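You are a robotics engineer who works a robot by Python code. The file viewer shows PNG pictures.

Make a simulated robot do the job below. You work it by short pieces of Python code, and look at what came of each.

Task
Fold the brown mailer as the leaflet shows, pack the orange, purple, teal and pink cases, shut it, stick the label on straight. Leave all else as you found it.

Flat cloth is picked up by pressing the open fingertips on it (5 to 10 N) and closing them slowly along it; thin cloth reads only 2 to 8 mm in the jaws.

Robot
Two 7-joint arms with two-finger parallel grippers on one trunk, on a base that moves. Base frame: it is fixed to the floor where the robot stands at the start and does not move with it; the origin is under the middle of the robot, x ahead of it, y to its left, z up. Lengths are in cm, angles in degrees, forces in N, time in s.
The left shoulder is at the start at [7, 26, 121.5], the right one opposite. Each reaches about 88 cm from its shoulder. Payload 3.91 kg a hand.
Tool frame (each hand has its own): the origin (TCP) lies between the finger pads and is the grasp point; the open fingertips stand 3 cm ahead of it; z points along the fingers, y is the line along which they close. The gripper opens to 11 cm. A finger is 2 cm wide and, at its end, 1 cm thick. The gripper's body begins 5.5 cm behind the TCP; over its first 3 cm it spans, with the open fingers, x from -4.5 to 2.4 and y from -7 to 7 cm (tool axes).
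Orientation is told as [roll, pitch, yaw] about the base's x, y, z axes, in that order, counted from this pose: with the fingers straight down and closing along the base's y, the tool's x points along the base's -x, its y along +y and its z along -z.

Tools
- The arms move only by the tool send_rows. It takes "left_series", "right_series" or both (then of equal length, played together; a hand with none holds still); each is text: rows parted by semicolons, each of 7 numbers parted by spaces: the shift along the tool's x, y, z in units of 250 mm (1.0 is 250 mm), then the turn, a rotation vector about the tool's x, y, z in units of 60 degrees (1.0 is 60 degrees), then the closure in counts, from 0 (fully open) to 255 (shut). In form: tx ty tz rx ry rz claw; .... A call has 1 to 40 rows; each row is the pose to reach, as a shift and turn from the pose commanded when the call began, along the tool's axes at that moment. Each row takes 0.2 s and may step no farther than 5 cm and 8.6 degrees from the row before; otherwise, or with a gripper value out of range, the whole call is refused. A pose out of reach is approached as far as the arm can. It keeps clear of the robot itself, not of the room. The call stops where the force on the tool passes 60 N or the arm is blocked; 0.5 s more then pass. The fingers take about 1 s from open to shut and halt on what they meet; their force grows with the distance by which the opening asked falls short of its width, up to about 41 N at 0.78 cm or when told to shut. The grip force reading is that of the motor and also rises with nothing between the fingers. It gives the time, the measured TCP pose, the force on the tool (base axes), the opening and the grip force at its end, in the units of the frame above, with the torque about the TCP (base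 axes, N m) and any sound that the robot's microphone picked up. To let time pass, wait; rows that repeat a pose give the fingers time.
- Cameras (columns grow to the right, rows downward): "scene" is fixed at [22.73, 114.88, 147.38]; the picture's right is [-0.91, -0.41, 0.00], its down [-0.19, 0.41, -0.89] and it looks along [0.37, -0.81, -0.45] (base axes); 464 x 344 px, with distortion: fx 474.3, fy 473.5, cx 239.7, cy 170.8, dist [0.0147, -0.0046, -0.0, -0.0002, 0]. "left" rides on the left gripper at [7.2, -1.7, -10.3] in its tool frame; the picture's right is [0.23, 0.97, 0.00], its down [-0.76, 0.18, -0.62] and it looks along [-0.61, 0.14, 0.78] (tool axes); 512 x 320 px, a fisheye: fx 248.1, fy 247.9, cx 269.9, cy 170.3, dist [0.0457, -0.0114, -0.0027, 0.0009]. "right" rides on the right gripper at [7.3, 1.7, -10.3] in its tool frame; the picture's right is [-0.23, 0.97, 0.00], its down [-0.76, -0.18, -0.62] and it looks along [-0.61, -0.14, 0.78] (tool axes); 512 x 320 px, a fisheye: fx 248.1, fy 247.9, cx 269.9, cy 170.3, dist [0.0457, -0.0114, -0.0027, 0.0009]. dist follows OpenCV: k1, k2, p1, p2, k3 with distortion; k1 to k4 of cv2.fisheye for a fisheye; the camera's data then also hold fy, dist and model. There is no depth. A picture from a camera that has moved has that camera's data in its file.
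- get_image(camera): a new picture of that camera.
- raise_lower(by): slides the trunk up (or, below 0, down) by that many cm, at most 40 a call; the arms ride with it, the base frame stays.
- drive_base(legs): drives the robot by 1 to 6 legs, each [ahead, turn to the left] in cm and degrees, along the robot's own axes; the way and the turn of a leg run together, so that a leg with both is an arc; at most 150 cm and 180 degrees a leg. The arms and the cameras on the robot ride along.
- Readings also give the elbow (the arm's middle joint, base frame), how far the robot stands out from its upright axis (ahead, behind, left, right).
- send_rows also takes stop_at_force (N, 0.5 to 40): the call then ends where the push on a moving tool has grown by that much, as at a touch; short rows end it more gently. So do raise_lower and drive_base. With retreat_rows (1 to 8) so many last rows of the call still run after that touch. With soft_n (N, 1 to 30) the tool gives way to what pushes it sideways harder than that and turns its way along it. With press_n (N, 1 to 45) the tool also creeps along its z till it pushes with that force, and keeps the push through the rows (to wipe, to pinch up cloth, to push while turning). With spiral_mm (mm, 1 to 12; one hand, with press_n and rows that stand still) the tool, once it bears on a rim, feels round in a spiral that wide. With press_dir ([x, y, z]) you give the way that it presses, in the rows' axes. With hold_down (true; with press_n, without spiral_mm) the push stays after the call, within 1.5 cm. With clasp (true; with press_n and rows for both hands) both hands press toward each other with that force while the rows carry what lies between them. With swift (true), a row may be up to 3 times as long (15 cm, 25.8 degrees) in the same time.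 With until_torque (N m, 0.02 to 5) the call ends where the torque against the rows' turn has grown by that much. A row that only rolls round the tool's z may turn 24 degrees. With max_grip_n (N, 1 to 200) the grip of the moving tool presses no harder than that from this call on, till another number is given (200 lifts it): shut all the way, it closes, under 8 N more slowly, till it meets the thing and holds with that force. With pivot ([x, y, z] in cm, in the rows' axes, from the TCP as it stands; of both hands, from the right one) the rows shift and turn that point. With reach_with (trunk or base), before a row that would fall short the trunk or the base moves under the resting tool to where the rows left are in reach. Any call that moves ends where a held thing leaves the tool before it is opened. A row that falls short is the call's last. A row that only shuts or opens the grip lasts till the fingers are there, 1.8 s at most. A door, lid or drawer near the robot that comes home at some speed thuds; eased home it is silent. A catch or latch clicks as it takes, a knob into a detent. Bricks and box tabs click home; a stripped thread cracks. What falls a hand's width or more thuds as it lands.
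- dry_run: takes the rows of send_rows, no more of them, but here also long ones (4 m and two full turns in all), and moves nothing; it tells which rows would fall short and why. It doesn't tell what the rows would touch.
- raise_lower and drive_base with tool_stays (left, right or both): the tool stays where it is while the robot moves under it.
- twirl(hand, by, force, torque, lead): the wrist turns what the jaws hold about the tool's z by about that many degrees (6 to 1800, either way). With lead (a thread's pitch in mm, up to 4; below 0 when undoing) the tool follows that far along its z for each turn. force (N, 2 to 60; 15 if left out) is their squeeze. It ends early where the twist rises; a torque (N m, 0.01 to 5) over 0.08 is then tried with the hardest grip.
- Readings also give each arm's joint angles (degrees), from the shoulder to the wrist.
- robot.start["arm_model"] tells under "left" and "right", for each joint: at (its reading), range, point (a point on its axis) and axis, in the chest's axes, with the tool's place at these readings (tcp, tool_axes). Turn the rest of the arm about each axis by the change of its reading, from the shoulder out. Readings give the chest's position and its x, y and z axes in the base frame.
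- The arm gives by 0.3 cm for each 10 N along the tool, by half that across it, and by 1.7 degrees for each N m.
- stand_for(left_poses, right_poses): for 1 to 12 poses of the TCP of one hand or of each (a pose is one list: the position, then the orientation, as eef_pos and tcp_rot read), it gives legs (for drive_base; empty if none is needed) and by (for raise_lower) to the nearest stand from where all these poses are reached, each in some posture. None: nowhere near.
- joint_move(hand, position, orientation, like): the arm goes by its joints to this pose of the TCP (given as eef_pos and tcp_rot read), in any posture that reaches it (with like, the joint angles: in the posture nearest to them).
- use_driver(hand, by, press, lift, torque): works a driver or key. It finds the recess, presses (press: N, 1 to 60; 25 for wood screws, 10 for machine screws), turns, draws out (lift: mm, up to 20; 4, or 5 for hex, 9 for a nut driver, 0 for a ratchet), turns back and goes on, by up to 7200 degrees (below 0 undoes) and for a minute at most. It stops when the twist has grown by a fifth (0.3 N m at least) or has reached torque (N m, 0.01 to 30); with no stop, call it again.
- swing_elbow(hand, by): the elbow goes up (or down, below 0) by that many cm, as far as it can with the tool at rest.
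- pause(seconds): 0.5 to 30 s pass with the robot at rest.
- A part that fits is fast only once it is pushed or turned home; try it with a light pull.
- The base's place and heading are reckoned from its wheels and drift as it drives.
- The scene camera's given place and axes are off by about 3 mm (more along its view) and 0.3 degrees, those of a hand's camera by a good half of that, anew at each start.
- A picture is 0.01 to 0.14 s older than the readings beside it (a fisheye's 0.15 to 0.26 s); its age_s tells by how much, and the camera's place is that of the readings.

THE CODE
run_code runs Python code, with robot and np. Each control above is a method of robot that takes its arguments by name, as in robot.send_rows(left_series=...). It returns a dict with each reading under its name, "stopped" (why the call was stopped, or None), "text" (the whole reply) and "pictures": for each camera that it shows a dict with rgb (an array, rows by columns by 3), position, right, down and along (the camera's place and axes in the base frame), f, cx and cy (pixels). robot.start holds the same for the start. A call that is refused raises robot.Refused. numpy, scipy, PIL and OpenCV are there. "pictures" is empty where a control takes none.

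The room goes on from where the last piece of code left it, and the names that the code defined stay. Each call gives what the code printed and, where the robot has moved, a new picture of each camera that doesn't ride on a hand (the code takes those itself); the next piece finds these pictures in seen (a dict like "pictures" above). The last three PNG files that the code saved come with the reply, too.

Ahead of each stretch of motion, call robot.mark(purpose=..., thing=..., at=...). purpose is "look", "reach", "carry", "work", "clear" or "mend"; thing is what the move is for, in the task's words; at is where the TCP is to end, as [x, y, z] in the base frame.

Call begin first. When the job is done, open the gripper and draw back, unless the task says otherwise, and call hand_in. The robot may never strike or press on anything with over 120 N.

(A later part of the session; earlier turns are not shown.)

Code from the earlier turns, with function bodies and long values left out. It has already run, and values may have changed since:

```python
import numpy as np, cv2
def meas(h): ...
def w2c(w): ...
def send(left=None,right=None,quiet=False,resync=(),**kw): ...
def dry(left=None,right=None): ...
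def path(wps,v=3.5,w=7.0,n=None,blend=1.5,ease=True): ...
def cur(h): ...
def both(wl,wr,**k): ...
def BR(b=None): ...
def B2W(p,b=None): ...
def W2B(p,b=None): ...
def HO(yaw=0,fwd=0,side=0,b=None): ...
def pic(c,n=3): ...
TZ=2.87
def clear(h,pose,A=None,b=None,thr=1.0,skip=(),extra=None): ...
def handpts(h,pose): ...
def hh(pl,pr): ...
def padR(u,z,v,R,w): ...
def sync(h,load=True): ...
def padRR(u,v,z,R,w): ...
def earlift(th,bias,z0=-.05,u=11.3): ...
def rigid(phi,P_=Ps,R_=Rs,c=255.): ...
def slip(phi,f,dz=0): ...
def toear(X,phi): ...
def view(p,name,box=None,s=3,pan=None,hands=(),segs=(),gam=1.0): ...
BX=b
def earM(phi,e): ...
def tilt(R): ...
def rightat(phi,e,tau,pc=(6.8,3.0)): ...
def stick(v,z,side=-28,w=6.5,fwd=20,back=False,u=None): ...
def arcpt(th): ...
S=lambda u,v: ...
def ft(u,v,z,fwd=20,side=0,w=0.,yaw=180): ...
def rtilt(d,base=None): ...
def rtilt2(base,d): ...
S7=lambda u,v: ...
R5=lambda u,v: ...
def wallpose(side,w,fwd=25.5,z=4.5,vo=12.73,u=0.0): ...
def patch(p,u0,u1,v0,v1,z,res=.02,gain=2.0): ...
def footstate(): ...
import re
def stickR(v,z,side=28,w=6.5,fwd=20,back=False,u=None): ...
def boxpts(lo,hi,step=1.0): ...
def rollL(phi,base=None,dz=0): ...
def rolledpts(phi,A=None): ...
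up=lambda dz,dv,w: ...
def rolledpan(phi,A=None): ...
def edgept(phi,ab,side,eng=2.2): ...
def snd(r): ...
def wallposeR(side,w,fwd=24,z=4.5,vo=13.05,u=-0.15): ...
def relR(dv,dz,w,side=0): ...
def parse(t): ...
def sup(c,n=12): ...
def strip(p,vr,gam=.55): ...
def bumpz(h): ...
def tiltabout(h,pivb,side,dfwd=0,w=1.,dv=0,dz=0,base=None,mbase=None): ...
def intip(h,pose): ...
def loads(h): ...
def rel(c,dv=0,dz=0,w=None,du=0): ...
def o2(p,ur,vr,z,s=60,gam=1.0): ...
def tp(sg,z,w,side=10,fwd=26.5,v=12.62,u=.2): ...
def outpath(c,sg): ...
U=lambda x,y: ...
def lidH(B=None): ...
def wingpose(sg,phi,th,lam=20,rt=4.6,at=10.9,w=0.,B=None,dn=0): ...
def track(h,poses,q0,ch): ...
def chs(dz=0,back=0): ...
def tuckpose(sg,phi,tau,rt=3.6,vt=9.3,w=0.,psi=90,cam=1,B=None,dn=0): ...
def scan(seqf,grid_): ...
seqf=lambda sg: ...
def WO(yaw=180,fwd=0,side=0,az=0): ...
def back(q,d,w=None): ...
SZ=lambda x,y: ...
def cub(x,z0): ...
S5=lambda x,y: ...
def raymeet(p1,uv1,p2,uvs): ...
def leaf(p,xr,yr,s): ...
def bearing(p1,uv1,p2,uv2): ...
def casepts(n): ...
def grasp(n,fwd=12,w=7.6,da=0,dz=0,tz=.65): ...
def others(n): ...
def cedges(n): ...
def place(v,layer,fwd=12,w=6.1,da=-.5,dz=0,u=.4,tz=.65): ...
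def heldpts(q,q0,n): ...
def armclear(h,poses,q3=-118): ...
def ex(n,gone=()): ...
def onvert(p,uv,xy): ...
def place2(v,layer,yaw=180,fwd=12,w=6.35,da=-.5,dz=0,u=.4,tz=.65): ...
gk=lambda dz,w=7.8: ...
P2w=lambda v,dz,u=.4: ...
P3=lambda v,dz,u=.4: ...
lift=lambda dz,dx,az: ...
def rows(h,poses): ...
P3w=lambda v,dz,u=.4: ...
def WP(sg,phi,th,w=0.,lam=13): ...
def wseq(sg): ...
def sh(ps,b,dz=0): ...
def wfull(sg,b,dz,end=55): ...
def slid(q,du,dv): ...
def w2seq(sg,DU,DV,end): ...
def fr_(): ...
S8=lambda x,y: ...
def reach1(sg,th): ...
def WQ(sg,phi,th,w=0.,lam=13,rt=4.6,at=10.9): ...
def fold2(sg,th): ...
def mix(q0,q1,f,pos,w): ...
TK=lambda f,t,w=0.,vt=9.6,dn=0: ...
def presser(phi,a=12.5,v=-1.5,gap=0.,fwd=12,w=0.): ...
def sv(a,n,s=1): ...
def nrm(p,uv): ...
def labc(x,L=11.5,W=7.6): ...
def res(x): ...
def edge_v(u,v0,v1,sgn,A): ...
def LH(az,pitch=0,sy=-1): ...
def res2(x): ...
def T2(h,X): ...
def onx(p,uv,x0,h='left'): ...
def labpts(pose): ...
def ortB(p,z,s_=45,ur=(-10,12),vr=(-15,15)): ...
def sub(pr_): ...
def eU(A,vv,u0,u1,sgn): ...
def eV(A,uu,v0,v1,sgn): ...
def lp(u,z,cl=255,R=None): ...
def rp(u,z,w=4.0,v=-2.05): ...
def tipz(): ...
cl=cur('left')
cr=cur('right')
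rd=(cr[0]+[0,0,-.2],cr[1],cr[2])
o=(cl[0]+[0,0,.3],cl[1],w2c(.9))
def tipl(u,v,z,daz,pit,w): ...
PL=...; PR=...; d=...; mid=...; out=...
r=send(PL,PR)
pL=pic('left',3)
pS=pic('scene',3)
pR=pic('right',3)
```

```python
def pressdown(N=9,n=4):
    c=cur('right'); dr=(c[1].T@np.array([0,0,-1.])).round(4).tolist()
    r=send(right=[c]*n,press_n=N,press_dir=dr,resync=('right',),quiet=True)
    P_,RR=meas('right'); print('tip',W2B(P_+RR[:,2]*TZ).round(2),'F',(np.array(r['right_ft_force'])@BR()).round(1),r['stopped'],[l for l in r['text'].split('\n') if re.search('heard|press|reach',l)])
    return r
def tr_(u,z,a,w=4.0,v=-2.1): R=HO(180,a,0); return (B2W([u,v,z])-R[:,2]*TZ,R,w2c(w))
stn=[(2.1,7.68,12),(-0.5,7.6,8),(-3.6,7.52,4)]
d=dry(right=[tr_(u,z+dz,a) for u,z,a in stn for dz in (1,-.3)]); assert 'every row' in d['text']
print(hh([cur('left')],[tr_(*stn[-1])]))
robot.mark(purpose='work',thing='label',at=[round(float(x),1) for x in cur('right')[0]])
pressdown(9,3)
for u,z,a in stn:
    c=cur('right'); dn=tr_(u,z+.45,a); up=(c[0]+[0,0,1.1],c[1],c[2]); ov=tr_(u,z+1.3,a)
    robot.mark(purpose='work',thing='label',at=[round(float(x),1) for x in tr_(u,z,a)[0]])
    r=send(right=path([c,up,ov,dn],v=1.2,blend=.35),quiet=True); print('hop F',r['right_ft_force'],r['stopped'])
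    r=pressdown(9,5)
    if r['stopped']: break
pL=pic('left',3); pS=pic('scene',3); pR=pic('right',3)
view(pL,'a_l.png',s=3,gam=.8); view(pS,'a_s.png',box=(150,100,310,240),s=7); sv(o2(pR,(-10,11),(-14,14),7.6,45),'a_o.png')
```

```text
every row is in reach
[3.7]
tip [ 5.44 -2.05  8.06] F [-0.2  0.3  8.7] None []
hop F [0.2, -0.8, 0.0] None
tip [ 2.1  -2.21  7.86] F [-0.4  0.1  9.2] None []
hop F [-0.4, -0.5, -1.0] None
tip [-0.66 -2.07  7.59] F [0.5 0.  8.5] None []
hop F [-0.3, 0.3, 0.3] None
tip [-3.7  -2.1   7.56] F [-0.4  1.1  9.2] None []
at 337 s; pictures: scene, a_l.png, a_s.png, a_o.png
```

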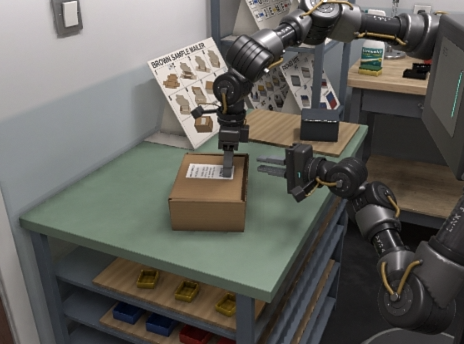

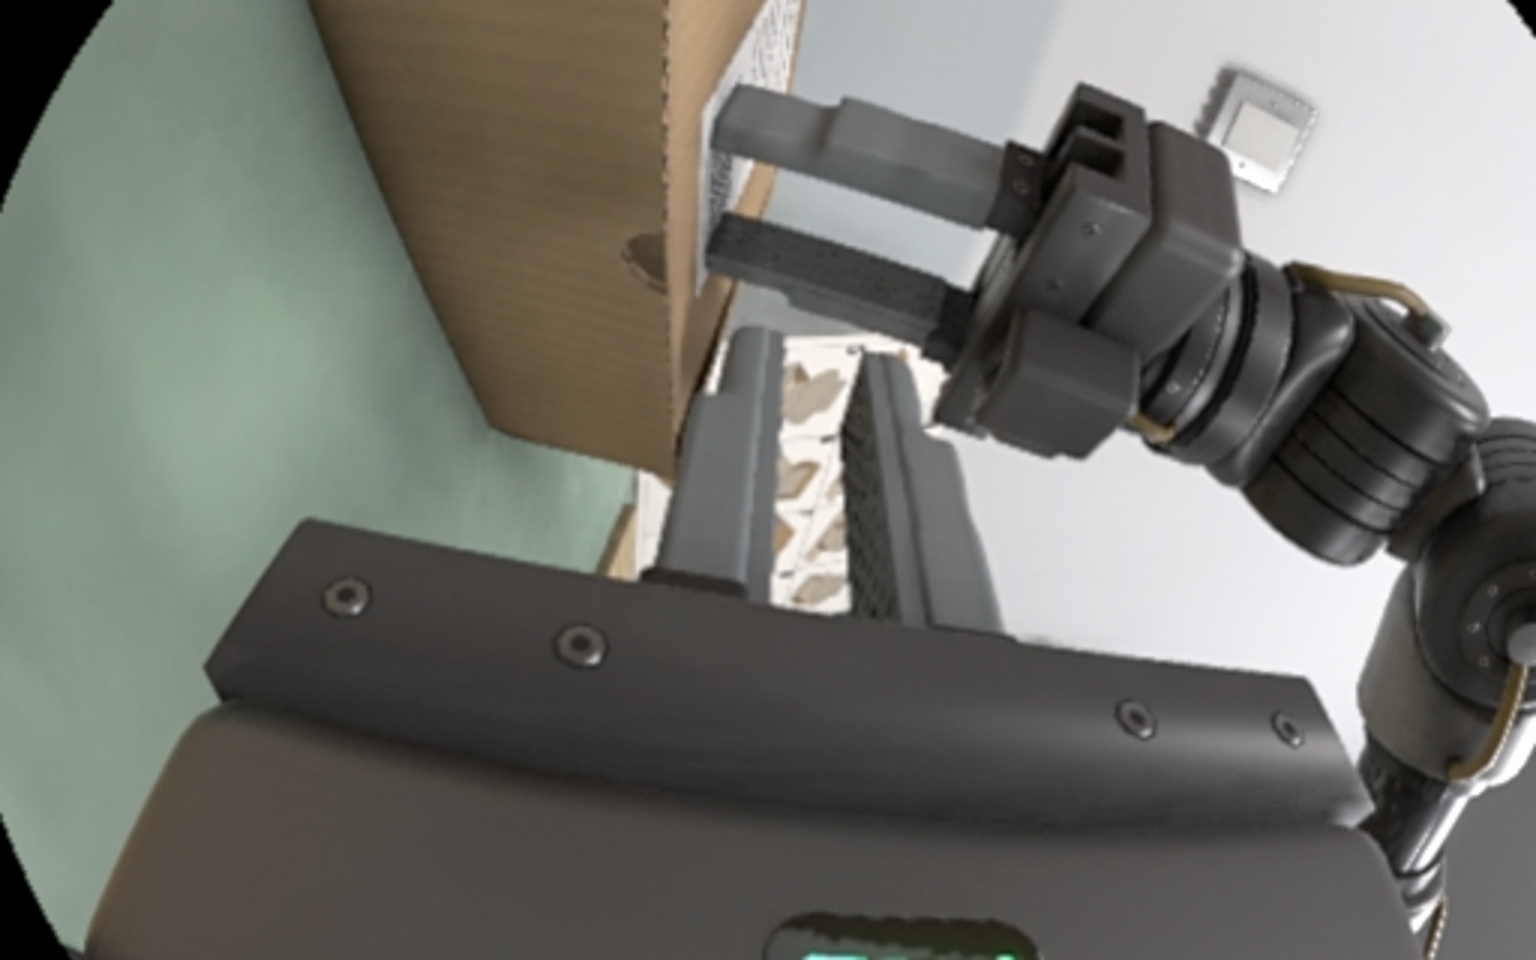

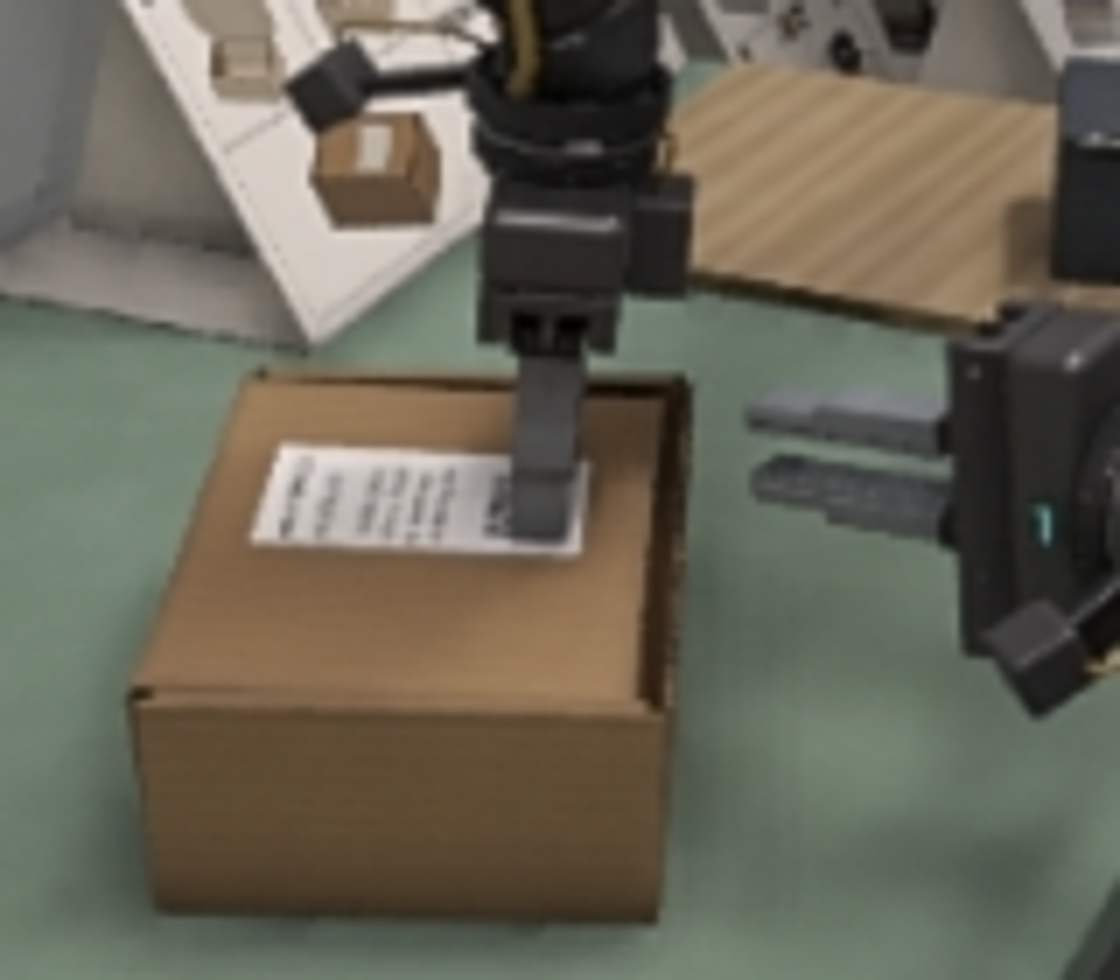

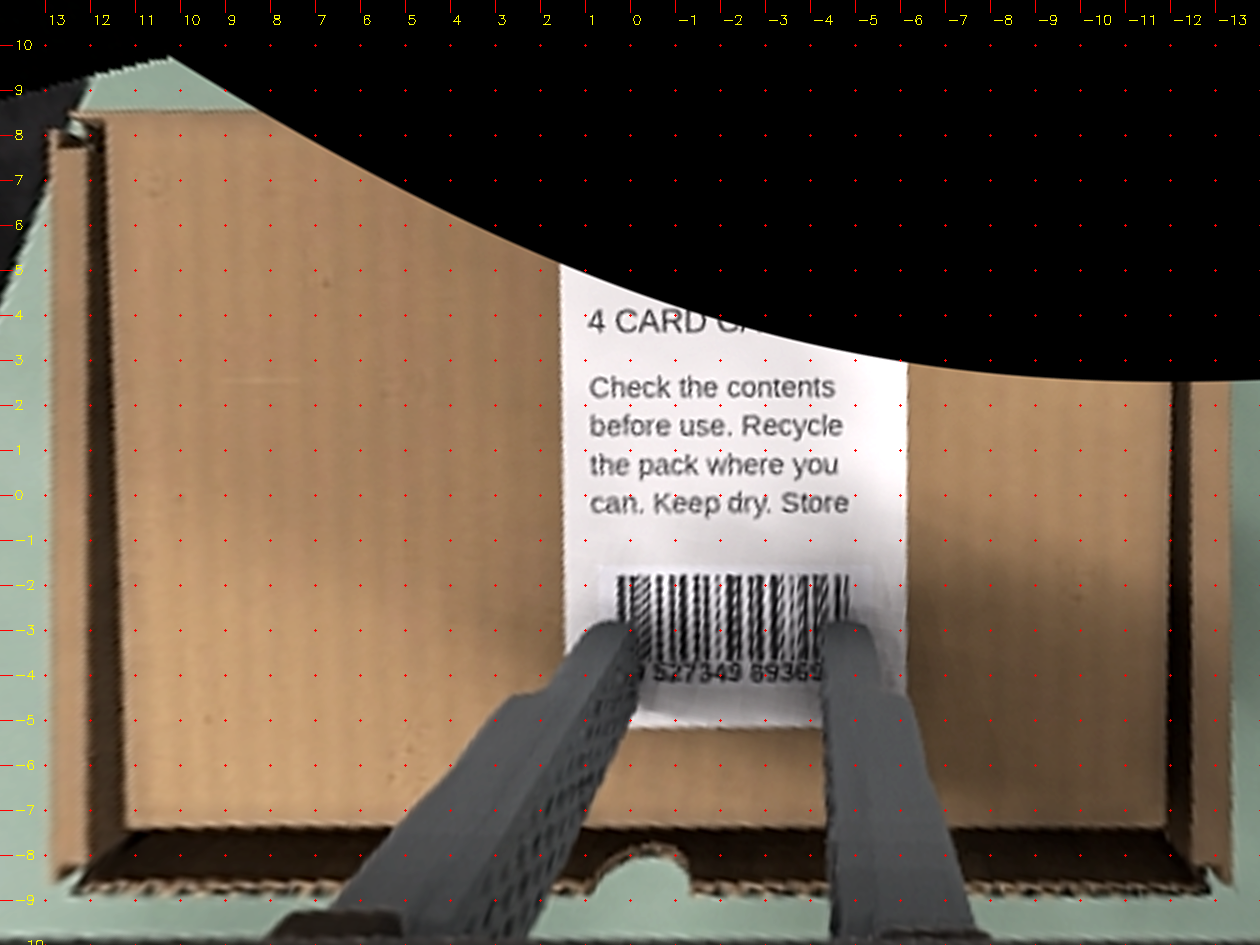

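```python
cl=cur('left'); cr=cur('right')
r1=(cr[0]+[0,0,2.5],cr[1],cr[2]); r2=tr_(-0.5,20,14,w=11,v=-4)
for tgt,az,pt in (([49,27,106],-35,8),([50,25,106],-45,8),([52,30,106],-45,8)):
    lf=(np.array(tgt,float),LH(az,pt,1),0)
    PL,PR=both([cl,lf],[cr,r1,r2],v=2.2,w=5)
    d=dry(PL,PR)
    if 'every row' in d['text']: break
print(len(PL),hh(PL,PR),[clear('left',q,thr=2) for q in PL])
assert 'every row' in d['text'] and min(hh(PL,PR))>2.5
robot.mark(purpose='clear',thing='mailer',at=[round(float(x),1) for x in r2[0]])
r=send(PL,PR); snd(r); fr_()
pL=pic('left',3); pS=pic('scene',4); pR=pic('right',4)
view(pR,'a_r.png',s=3); view(pS,'a_s.png',s=3); sv(o2(pR,(-11,11),(-15,15),7.65,45),'a_o.png')
```

```text
every row is in reach
8 [4.0, 5.2, 6.7, 8.3, 10.1, 11.6, 12.7, 13.2] [[], [], [], [], [], [], [], []]
t 338.7 stopped: None
left pos [49.17, 26.8, 105.99] rot [81.9, -0.3, -124.7] F [-0.2, -0.6, -0.7] T [-0.01, 0.01, 0.04] w 11.03 g 0.0 q [49.8, 61.4, -74.3, 142.5, 3.4, -28.9, -26.4]
right pos [71.73, 19.21, 109.14] rot [-0.1, 13.7, -158.5] F [-0.2, 0.2, 0.3] T [0.03, -0.03, -0.03] w 11.0 g 0.1 q [116.5, -8.3, -117.7, 60.8, -68.2, 25.7, -24.0]
SOUND: []
left [ 0.09 -0.25 -0.01] [-0.4 -0.5 -0.7] [-0.01  0.01  0.04] 11.03
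right [-0.02 -0.04 -0.08] [-0.1  0.3  0.3] [ 0.02 -0.04 -0.03] 11.0
at 339 s; pictures: scene, a_r.png, a_s.png, a_o.png
```

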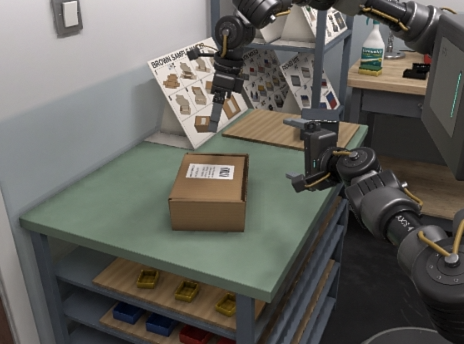

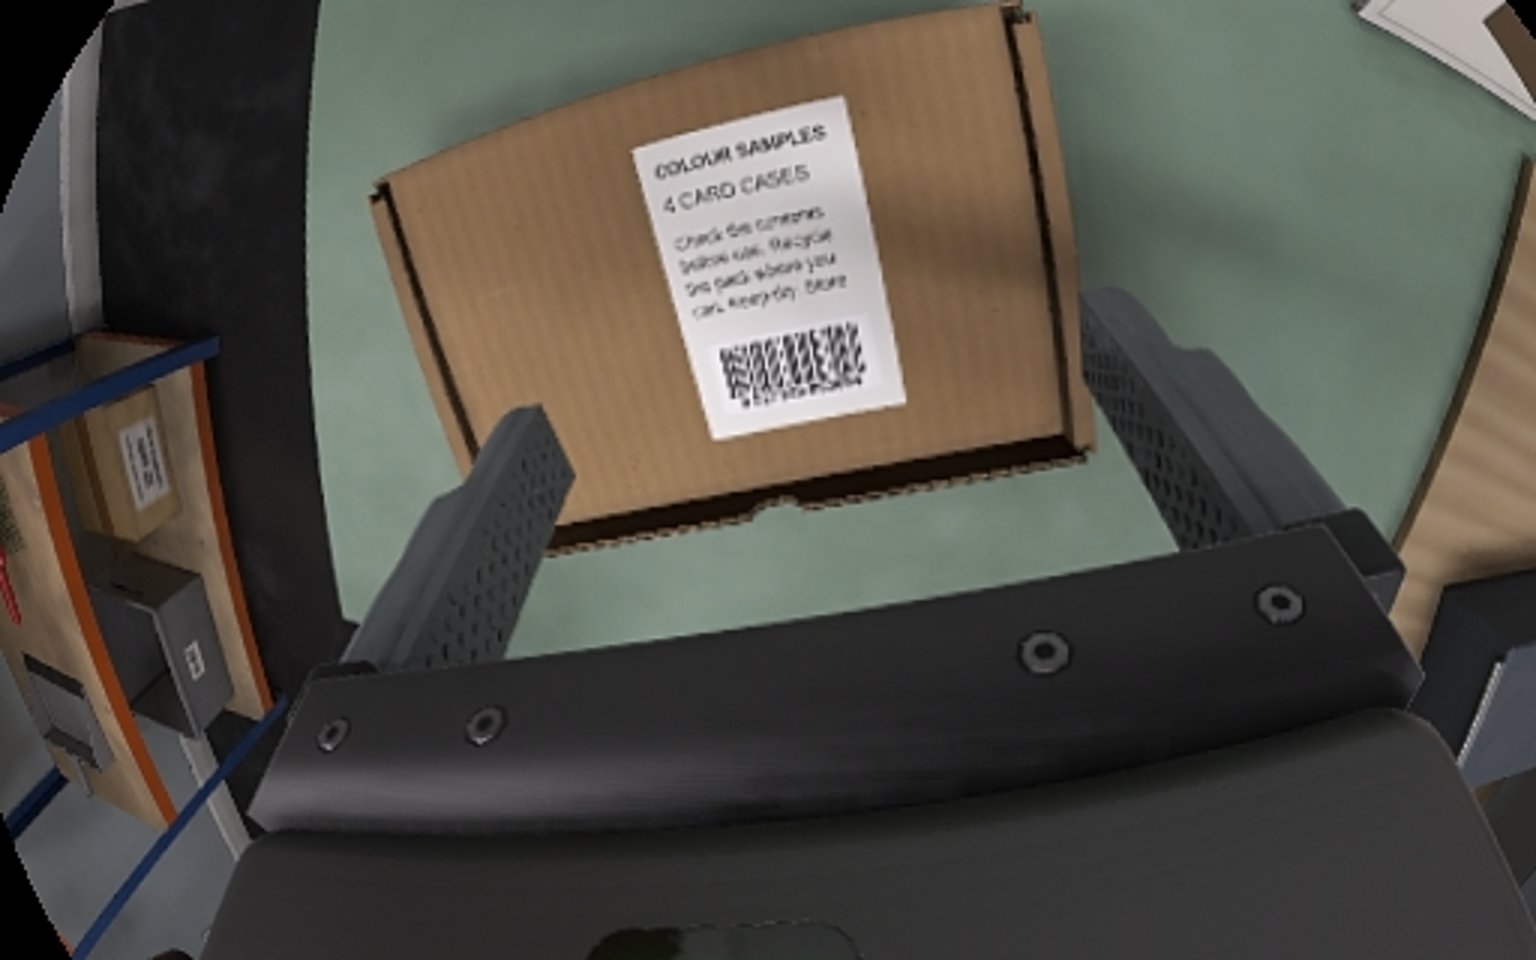

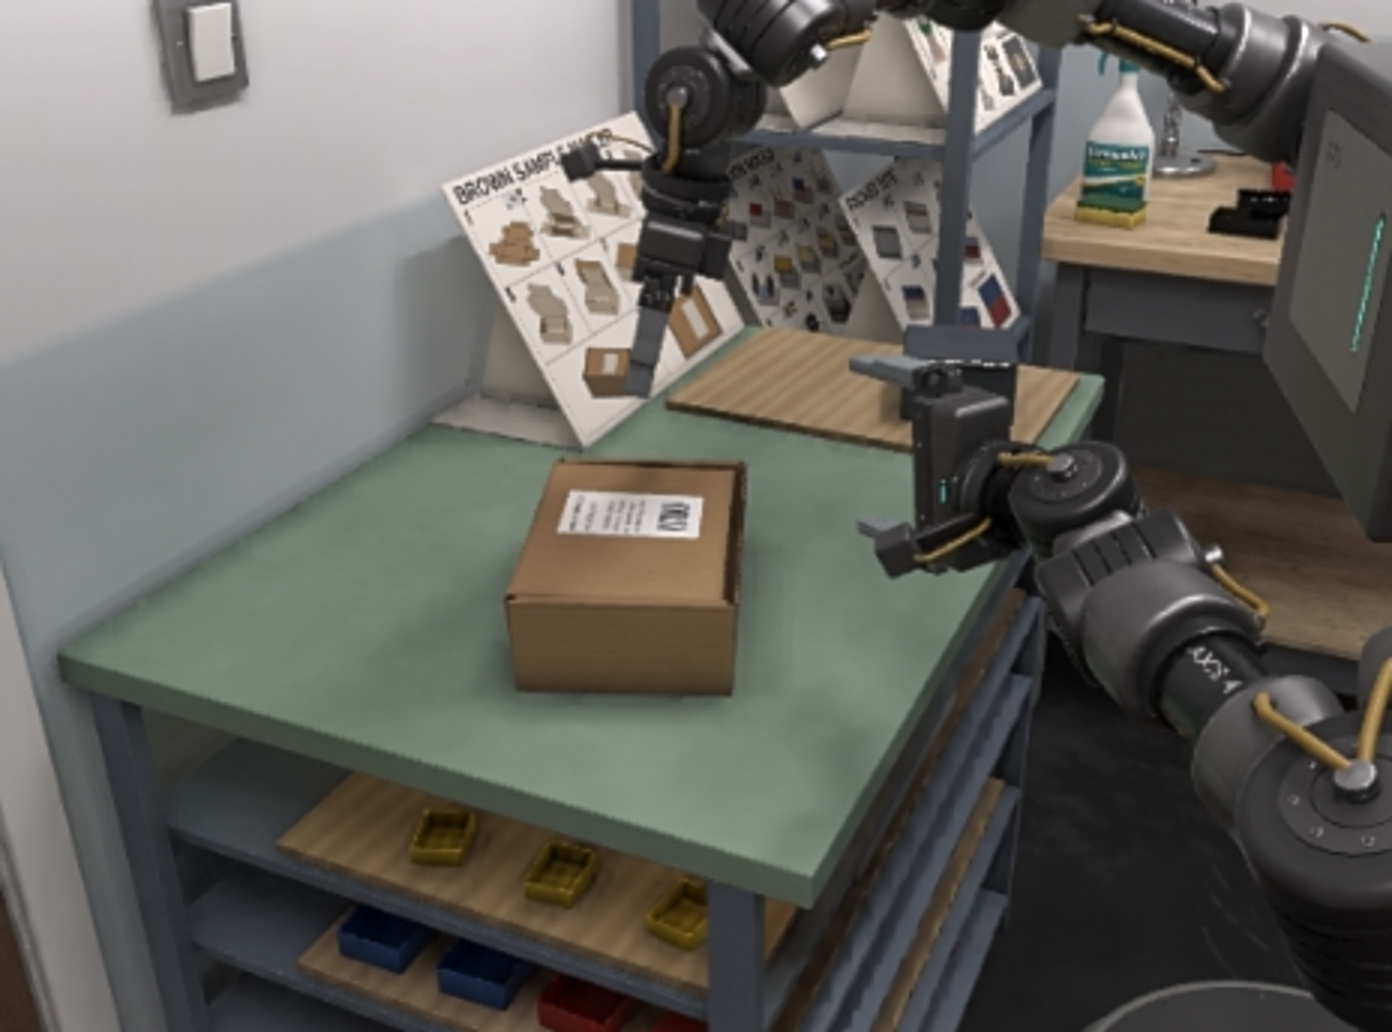

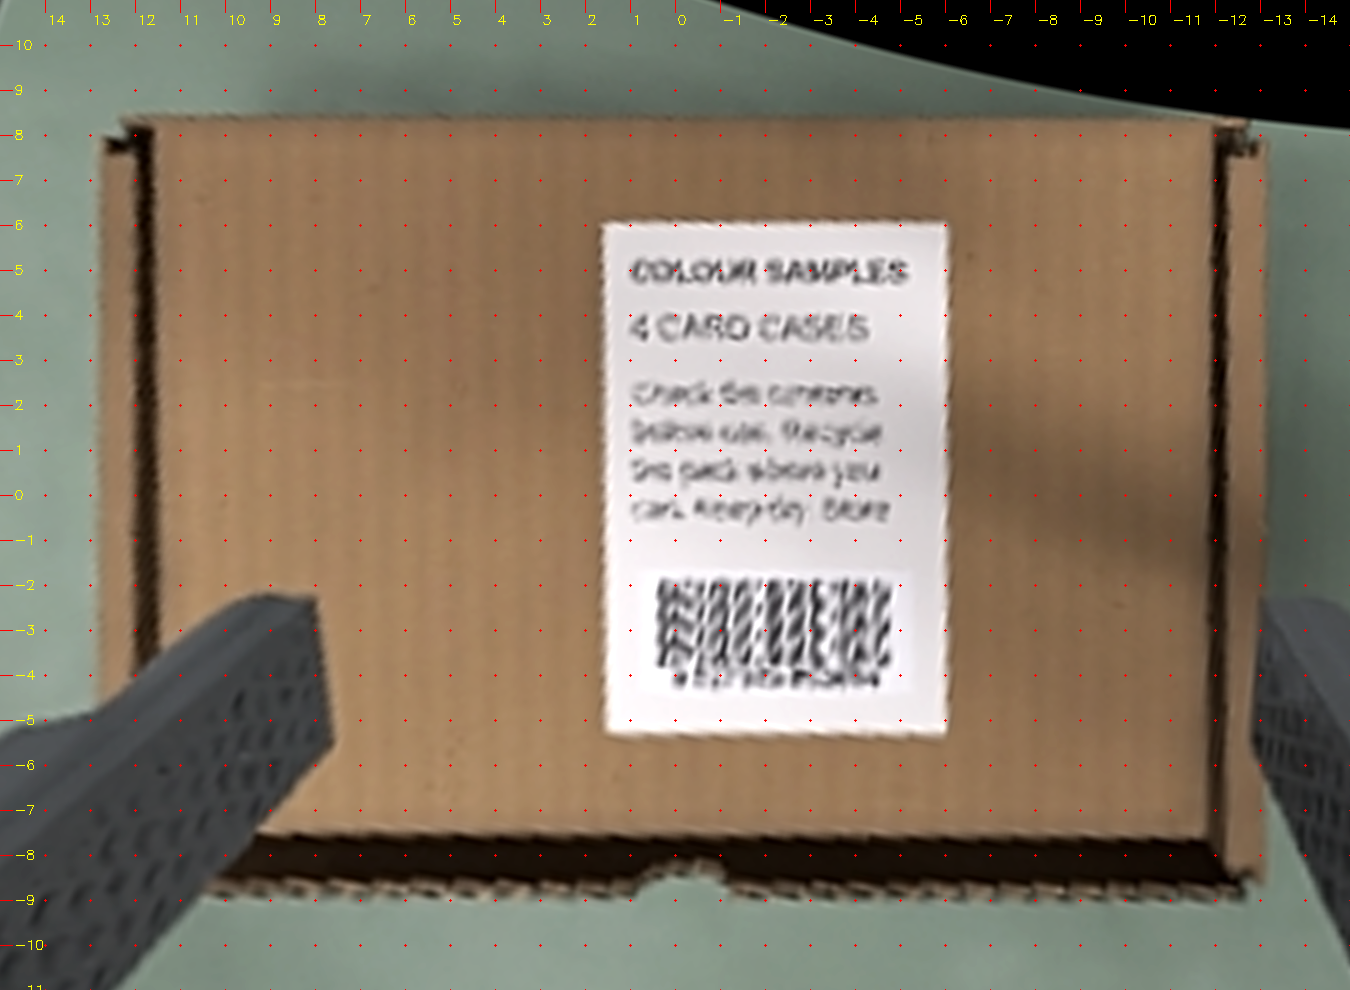

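```python
im=ortB(pR,7.65); g=im[...,0]-im[...,1]; b=im[...,2]
print('box back',eU(g,np.arange(-8,11.1,.5),7.8,9.2,1),'left',eV(g,np.arange(-4,7.5,.5),12.3,13.6,1),'right',eV(g,np.arange(-2,7.5,.5),-13.8,-12.6,-1))
print('label far',eU(b,np.arange(-5.5,1.1,.3),5.6,6.7,1),'near',eU(b,np.arange(-5.5,1.1,.3),-5.9,-4.8,-1),'left',eV(b,np.arange(-4.8,5.7,.4),1.2,2.2,1),'right',eV(b,np.arange(-4.8,5.7,.4),-6.6,-5.6,-1))
cr=cur('right'); rf=(np.array([56,-4,112.]),cr[1],0)
PR=path([cr,rf],v=3.5); d=dry(right=PR); print(hh([cur('left')]*len(PR),PR),armclear('right',PR)[0])
assert 'every row' in d['text']
robot.mark(purpose='clear',thing='mailer',at=[56,-4,112])
r=send(right=PR); snd(r)
pS=pic('scene',4); view(pS,'a_s.png',s=3)
s0=robot.start['pictures']['scene']['rgb']; sv(np.hstack([s0,pS['rgb'].astype('uint8')]),'a_cmp.png',2)
```

```text
box back (np.float64(8.41), np.float64(-0.12), np.float64(0.013)) left (np.float64(12.81), np.float64(-0.14), np.float64(0.027)) right (np.float64(-13.13), np.float64(-0.07), np.float64(0.019))
label far (np.float64(6.06), np.float64(0.04), np.float64(0.009)) near (np.float64(-5.29), np.float64(-0.21), np.float64(0.021)) left (np.float64(1.56), np.float64(0.19), np.float64(0.015)) right (np.float64(-6.04), np.float64(-0.09), np.float64(0.015))
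every row is in reach
[12.5, 11.7, 11.7, 12.2, 13.4, 14.9, 16.8, 18.7, 20.4, 21.2] [np.float64(42.6), np.float64(40.2), np.float64(37.8), np.float64(35.2), np.float64(32.8), np.float64(30.6), np.float64(28.4), np.float64(26.5), np.float64(25.2), np.float64(24.6)]
t 341.1 stopped: None
right pos [56.13, -4.17, 111.9] rot [-0.2, 13.9, -158.7] F [-0.1, -1.0, 0.0] T [0.01, 0.01, 0.07] w 11.0 g 0.1 q [132.1, 28.5, -107.7, 134.1, -68.8, 14.7, 9.5]
SOUND: []
at 341 s; pictures: scene, a_s.png, a_cmp.png
```

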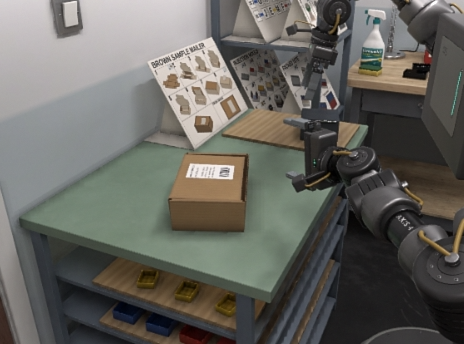

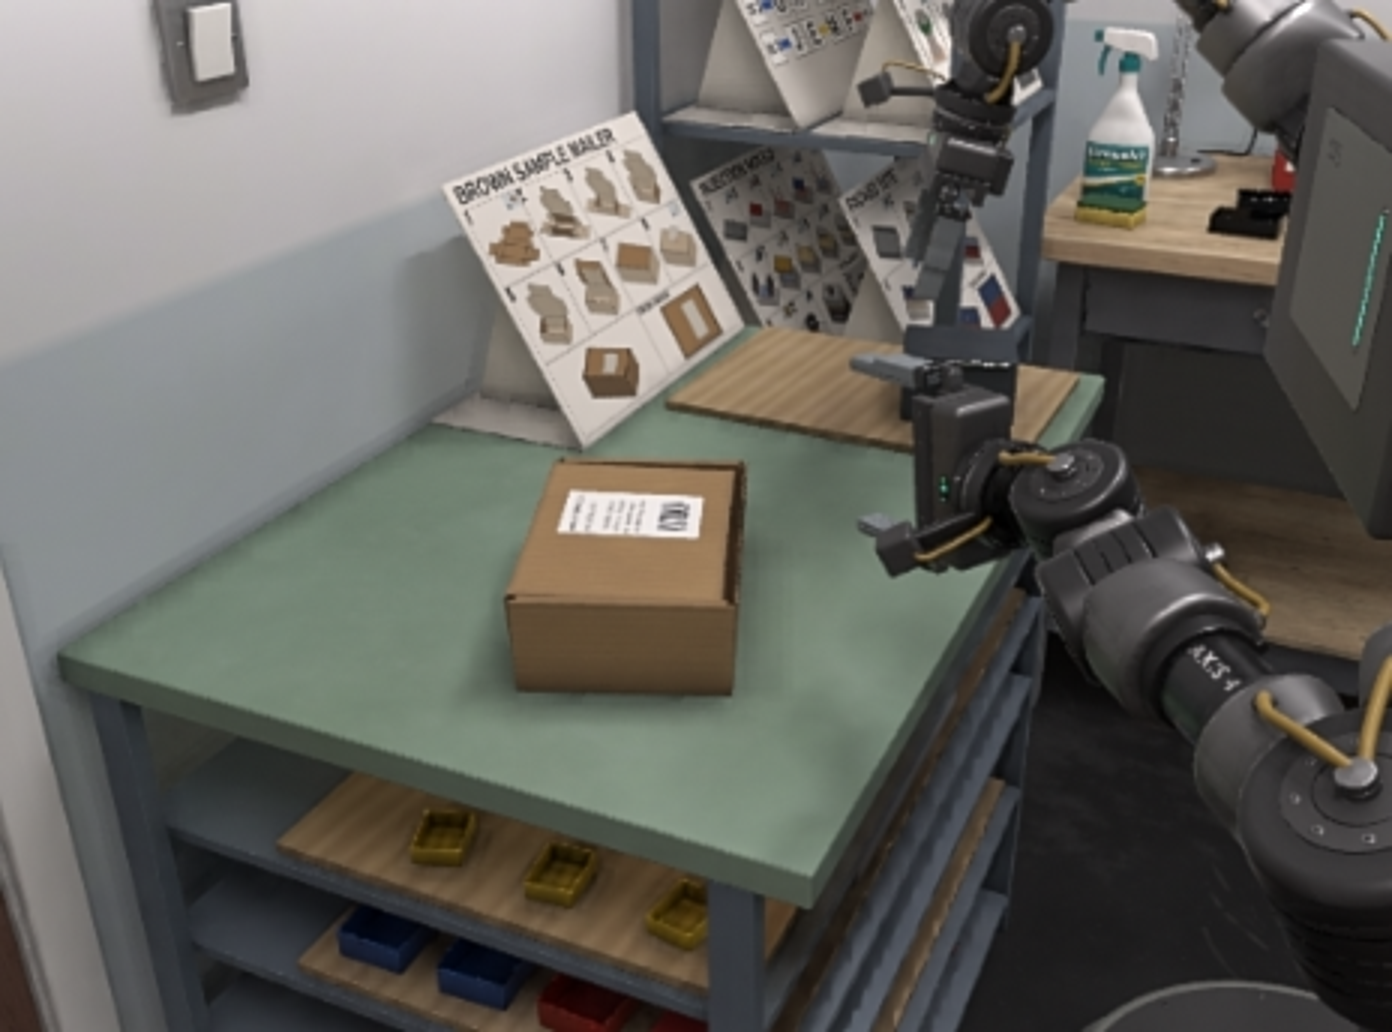

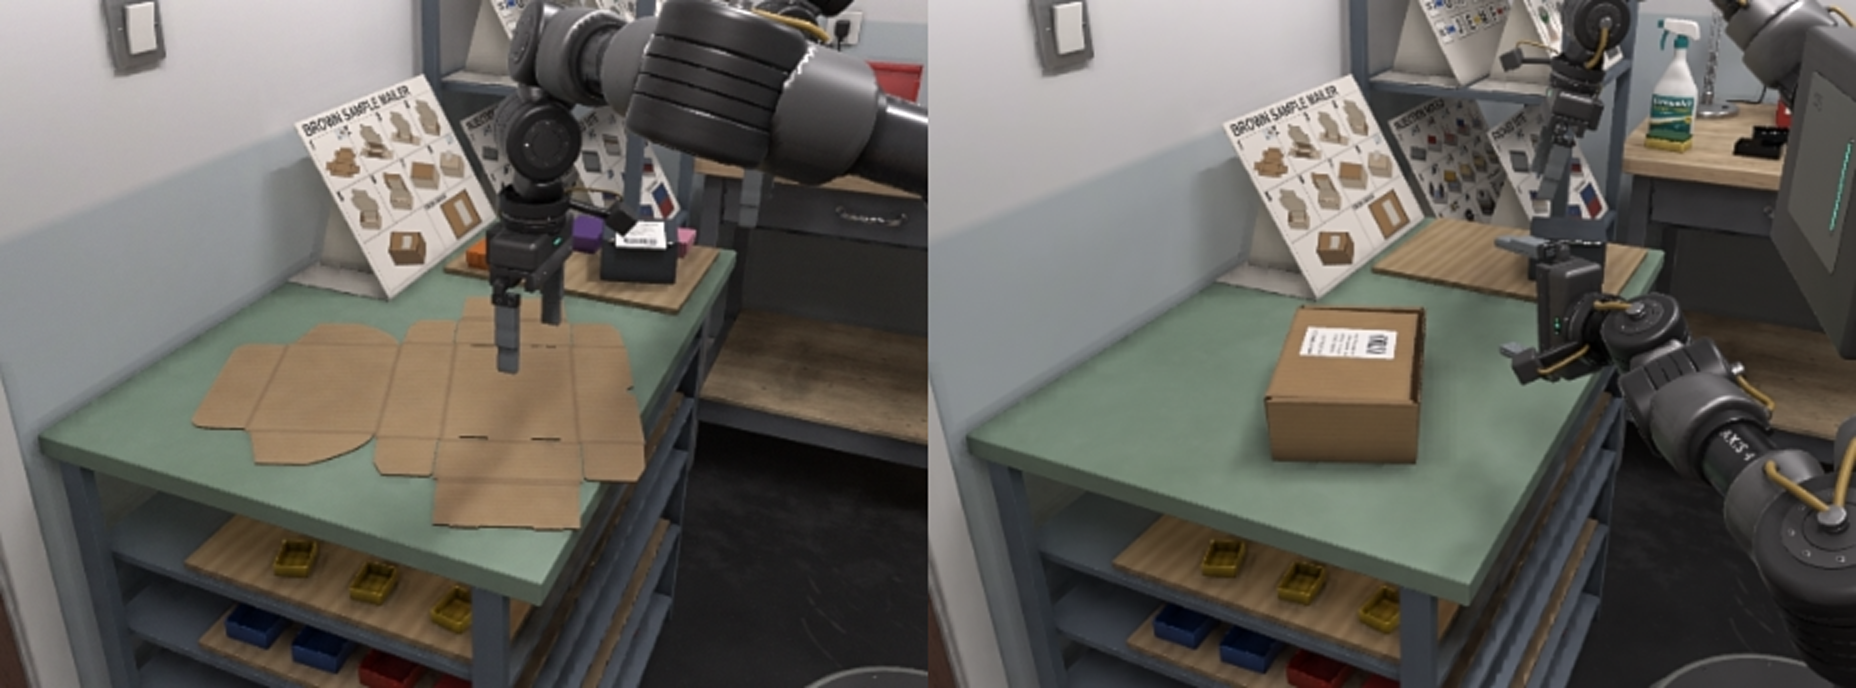

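Request:
hand_in()

```text
Handed in.
```

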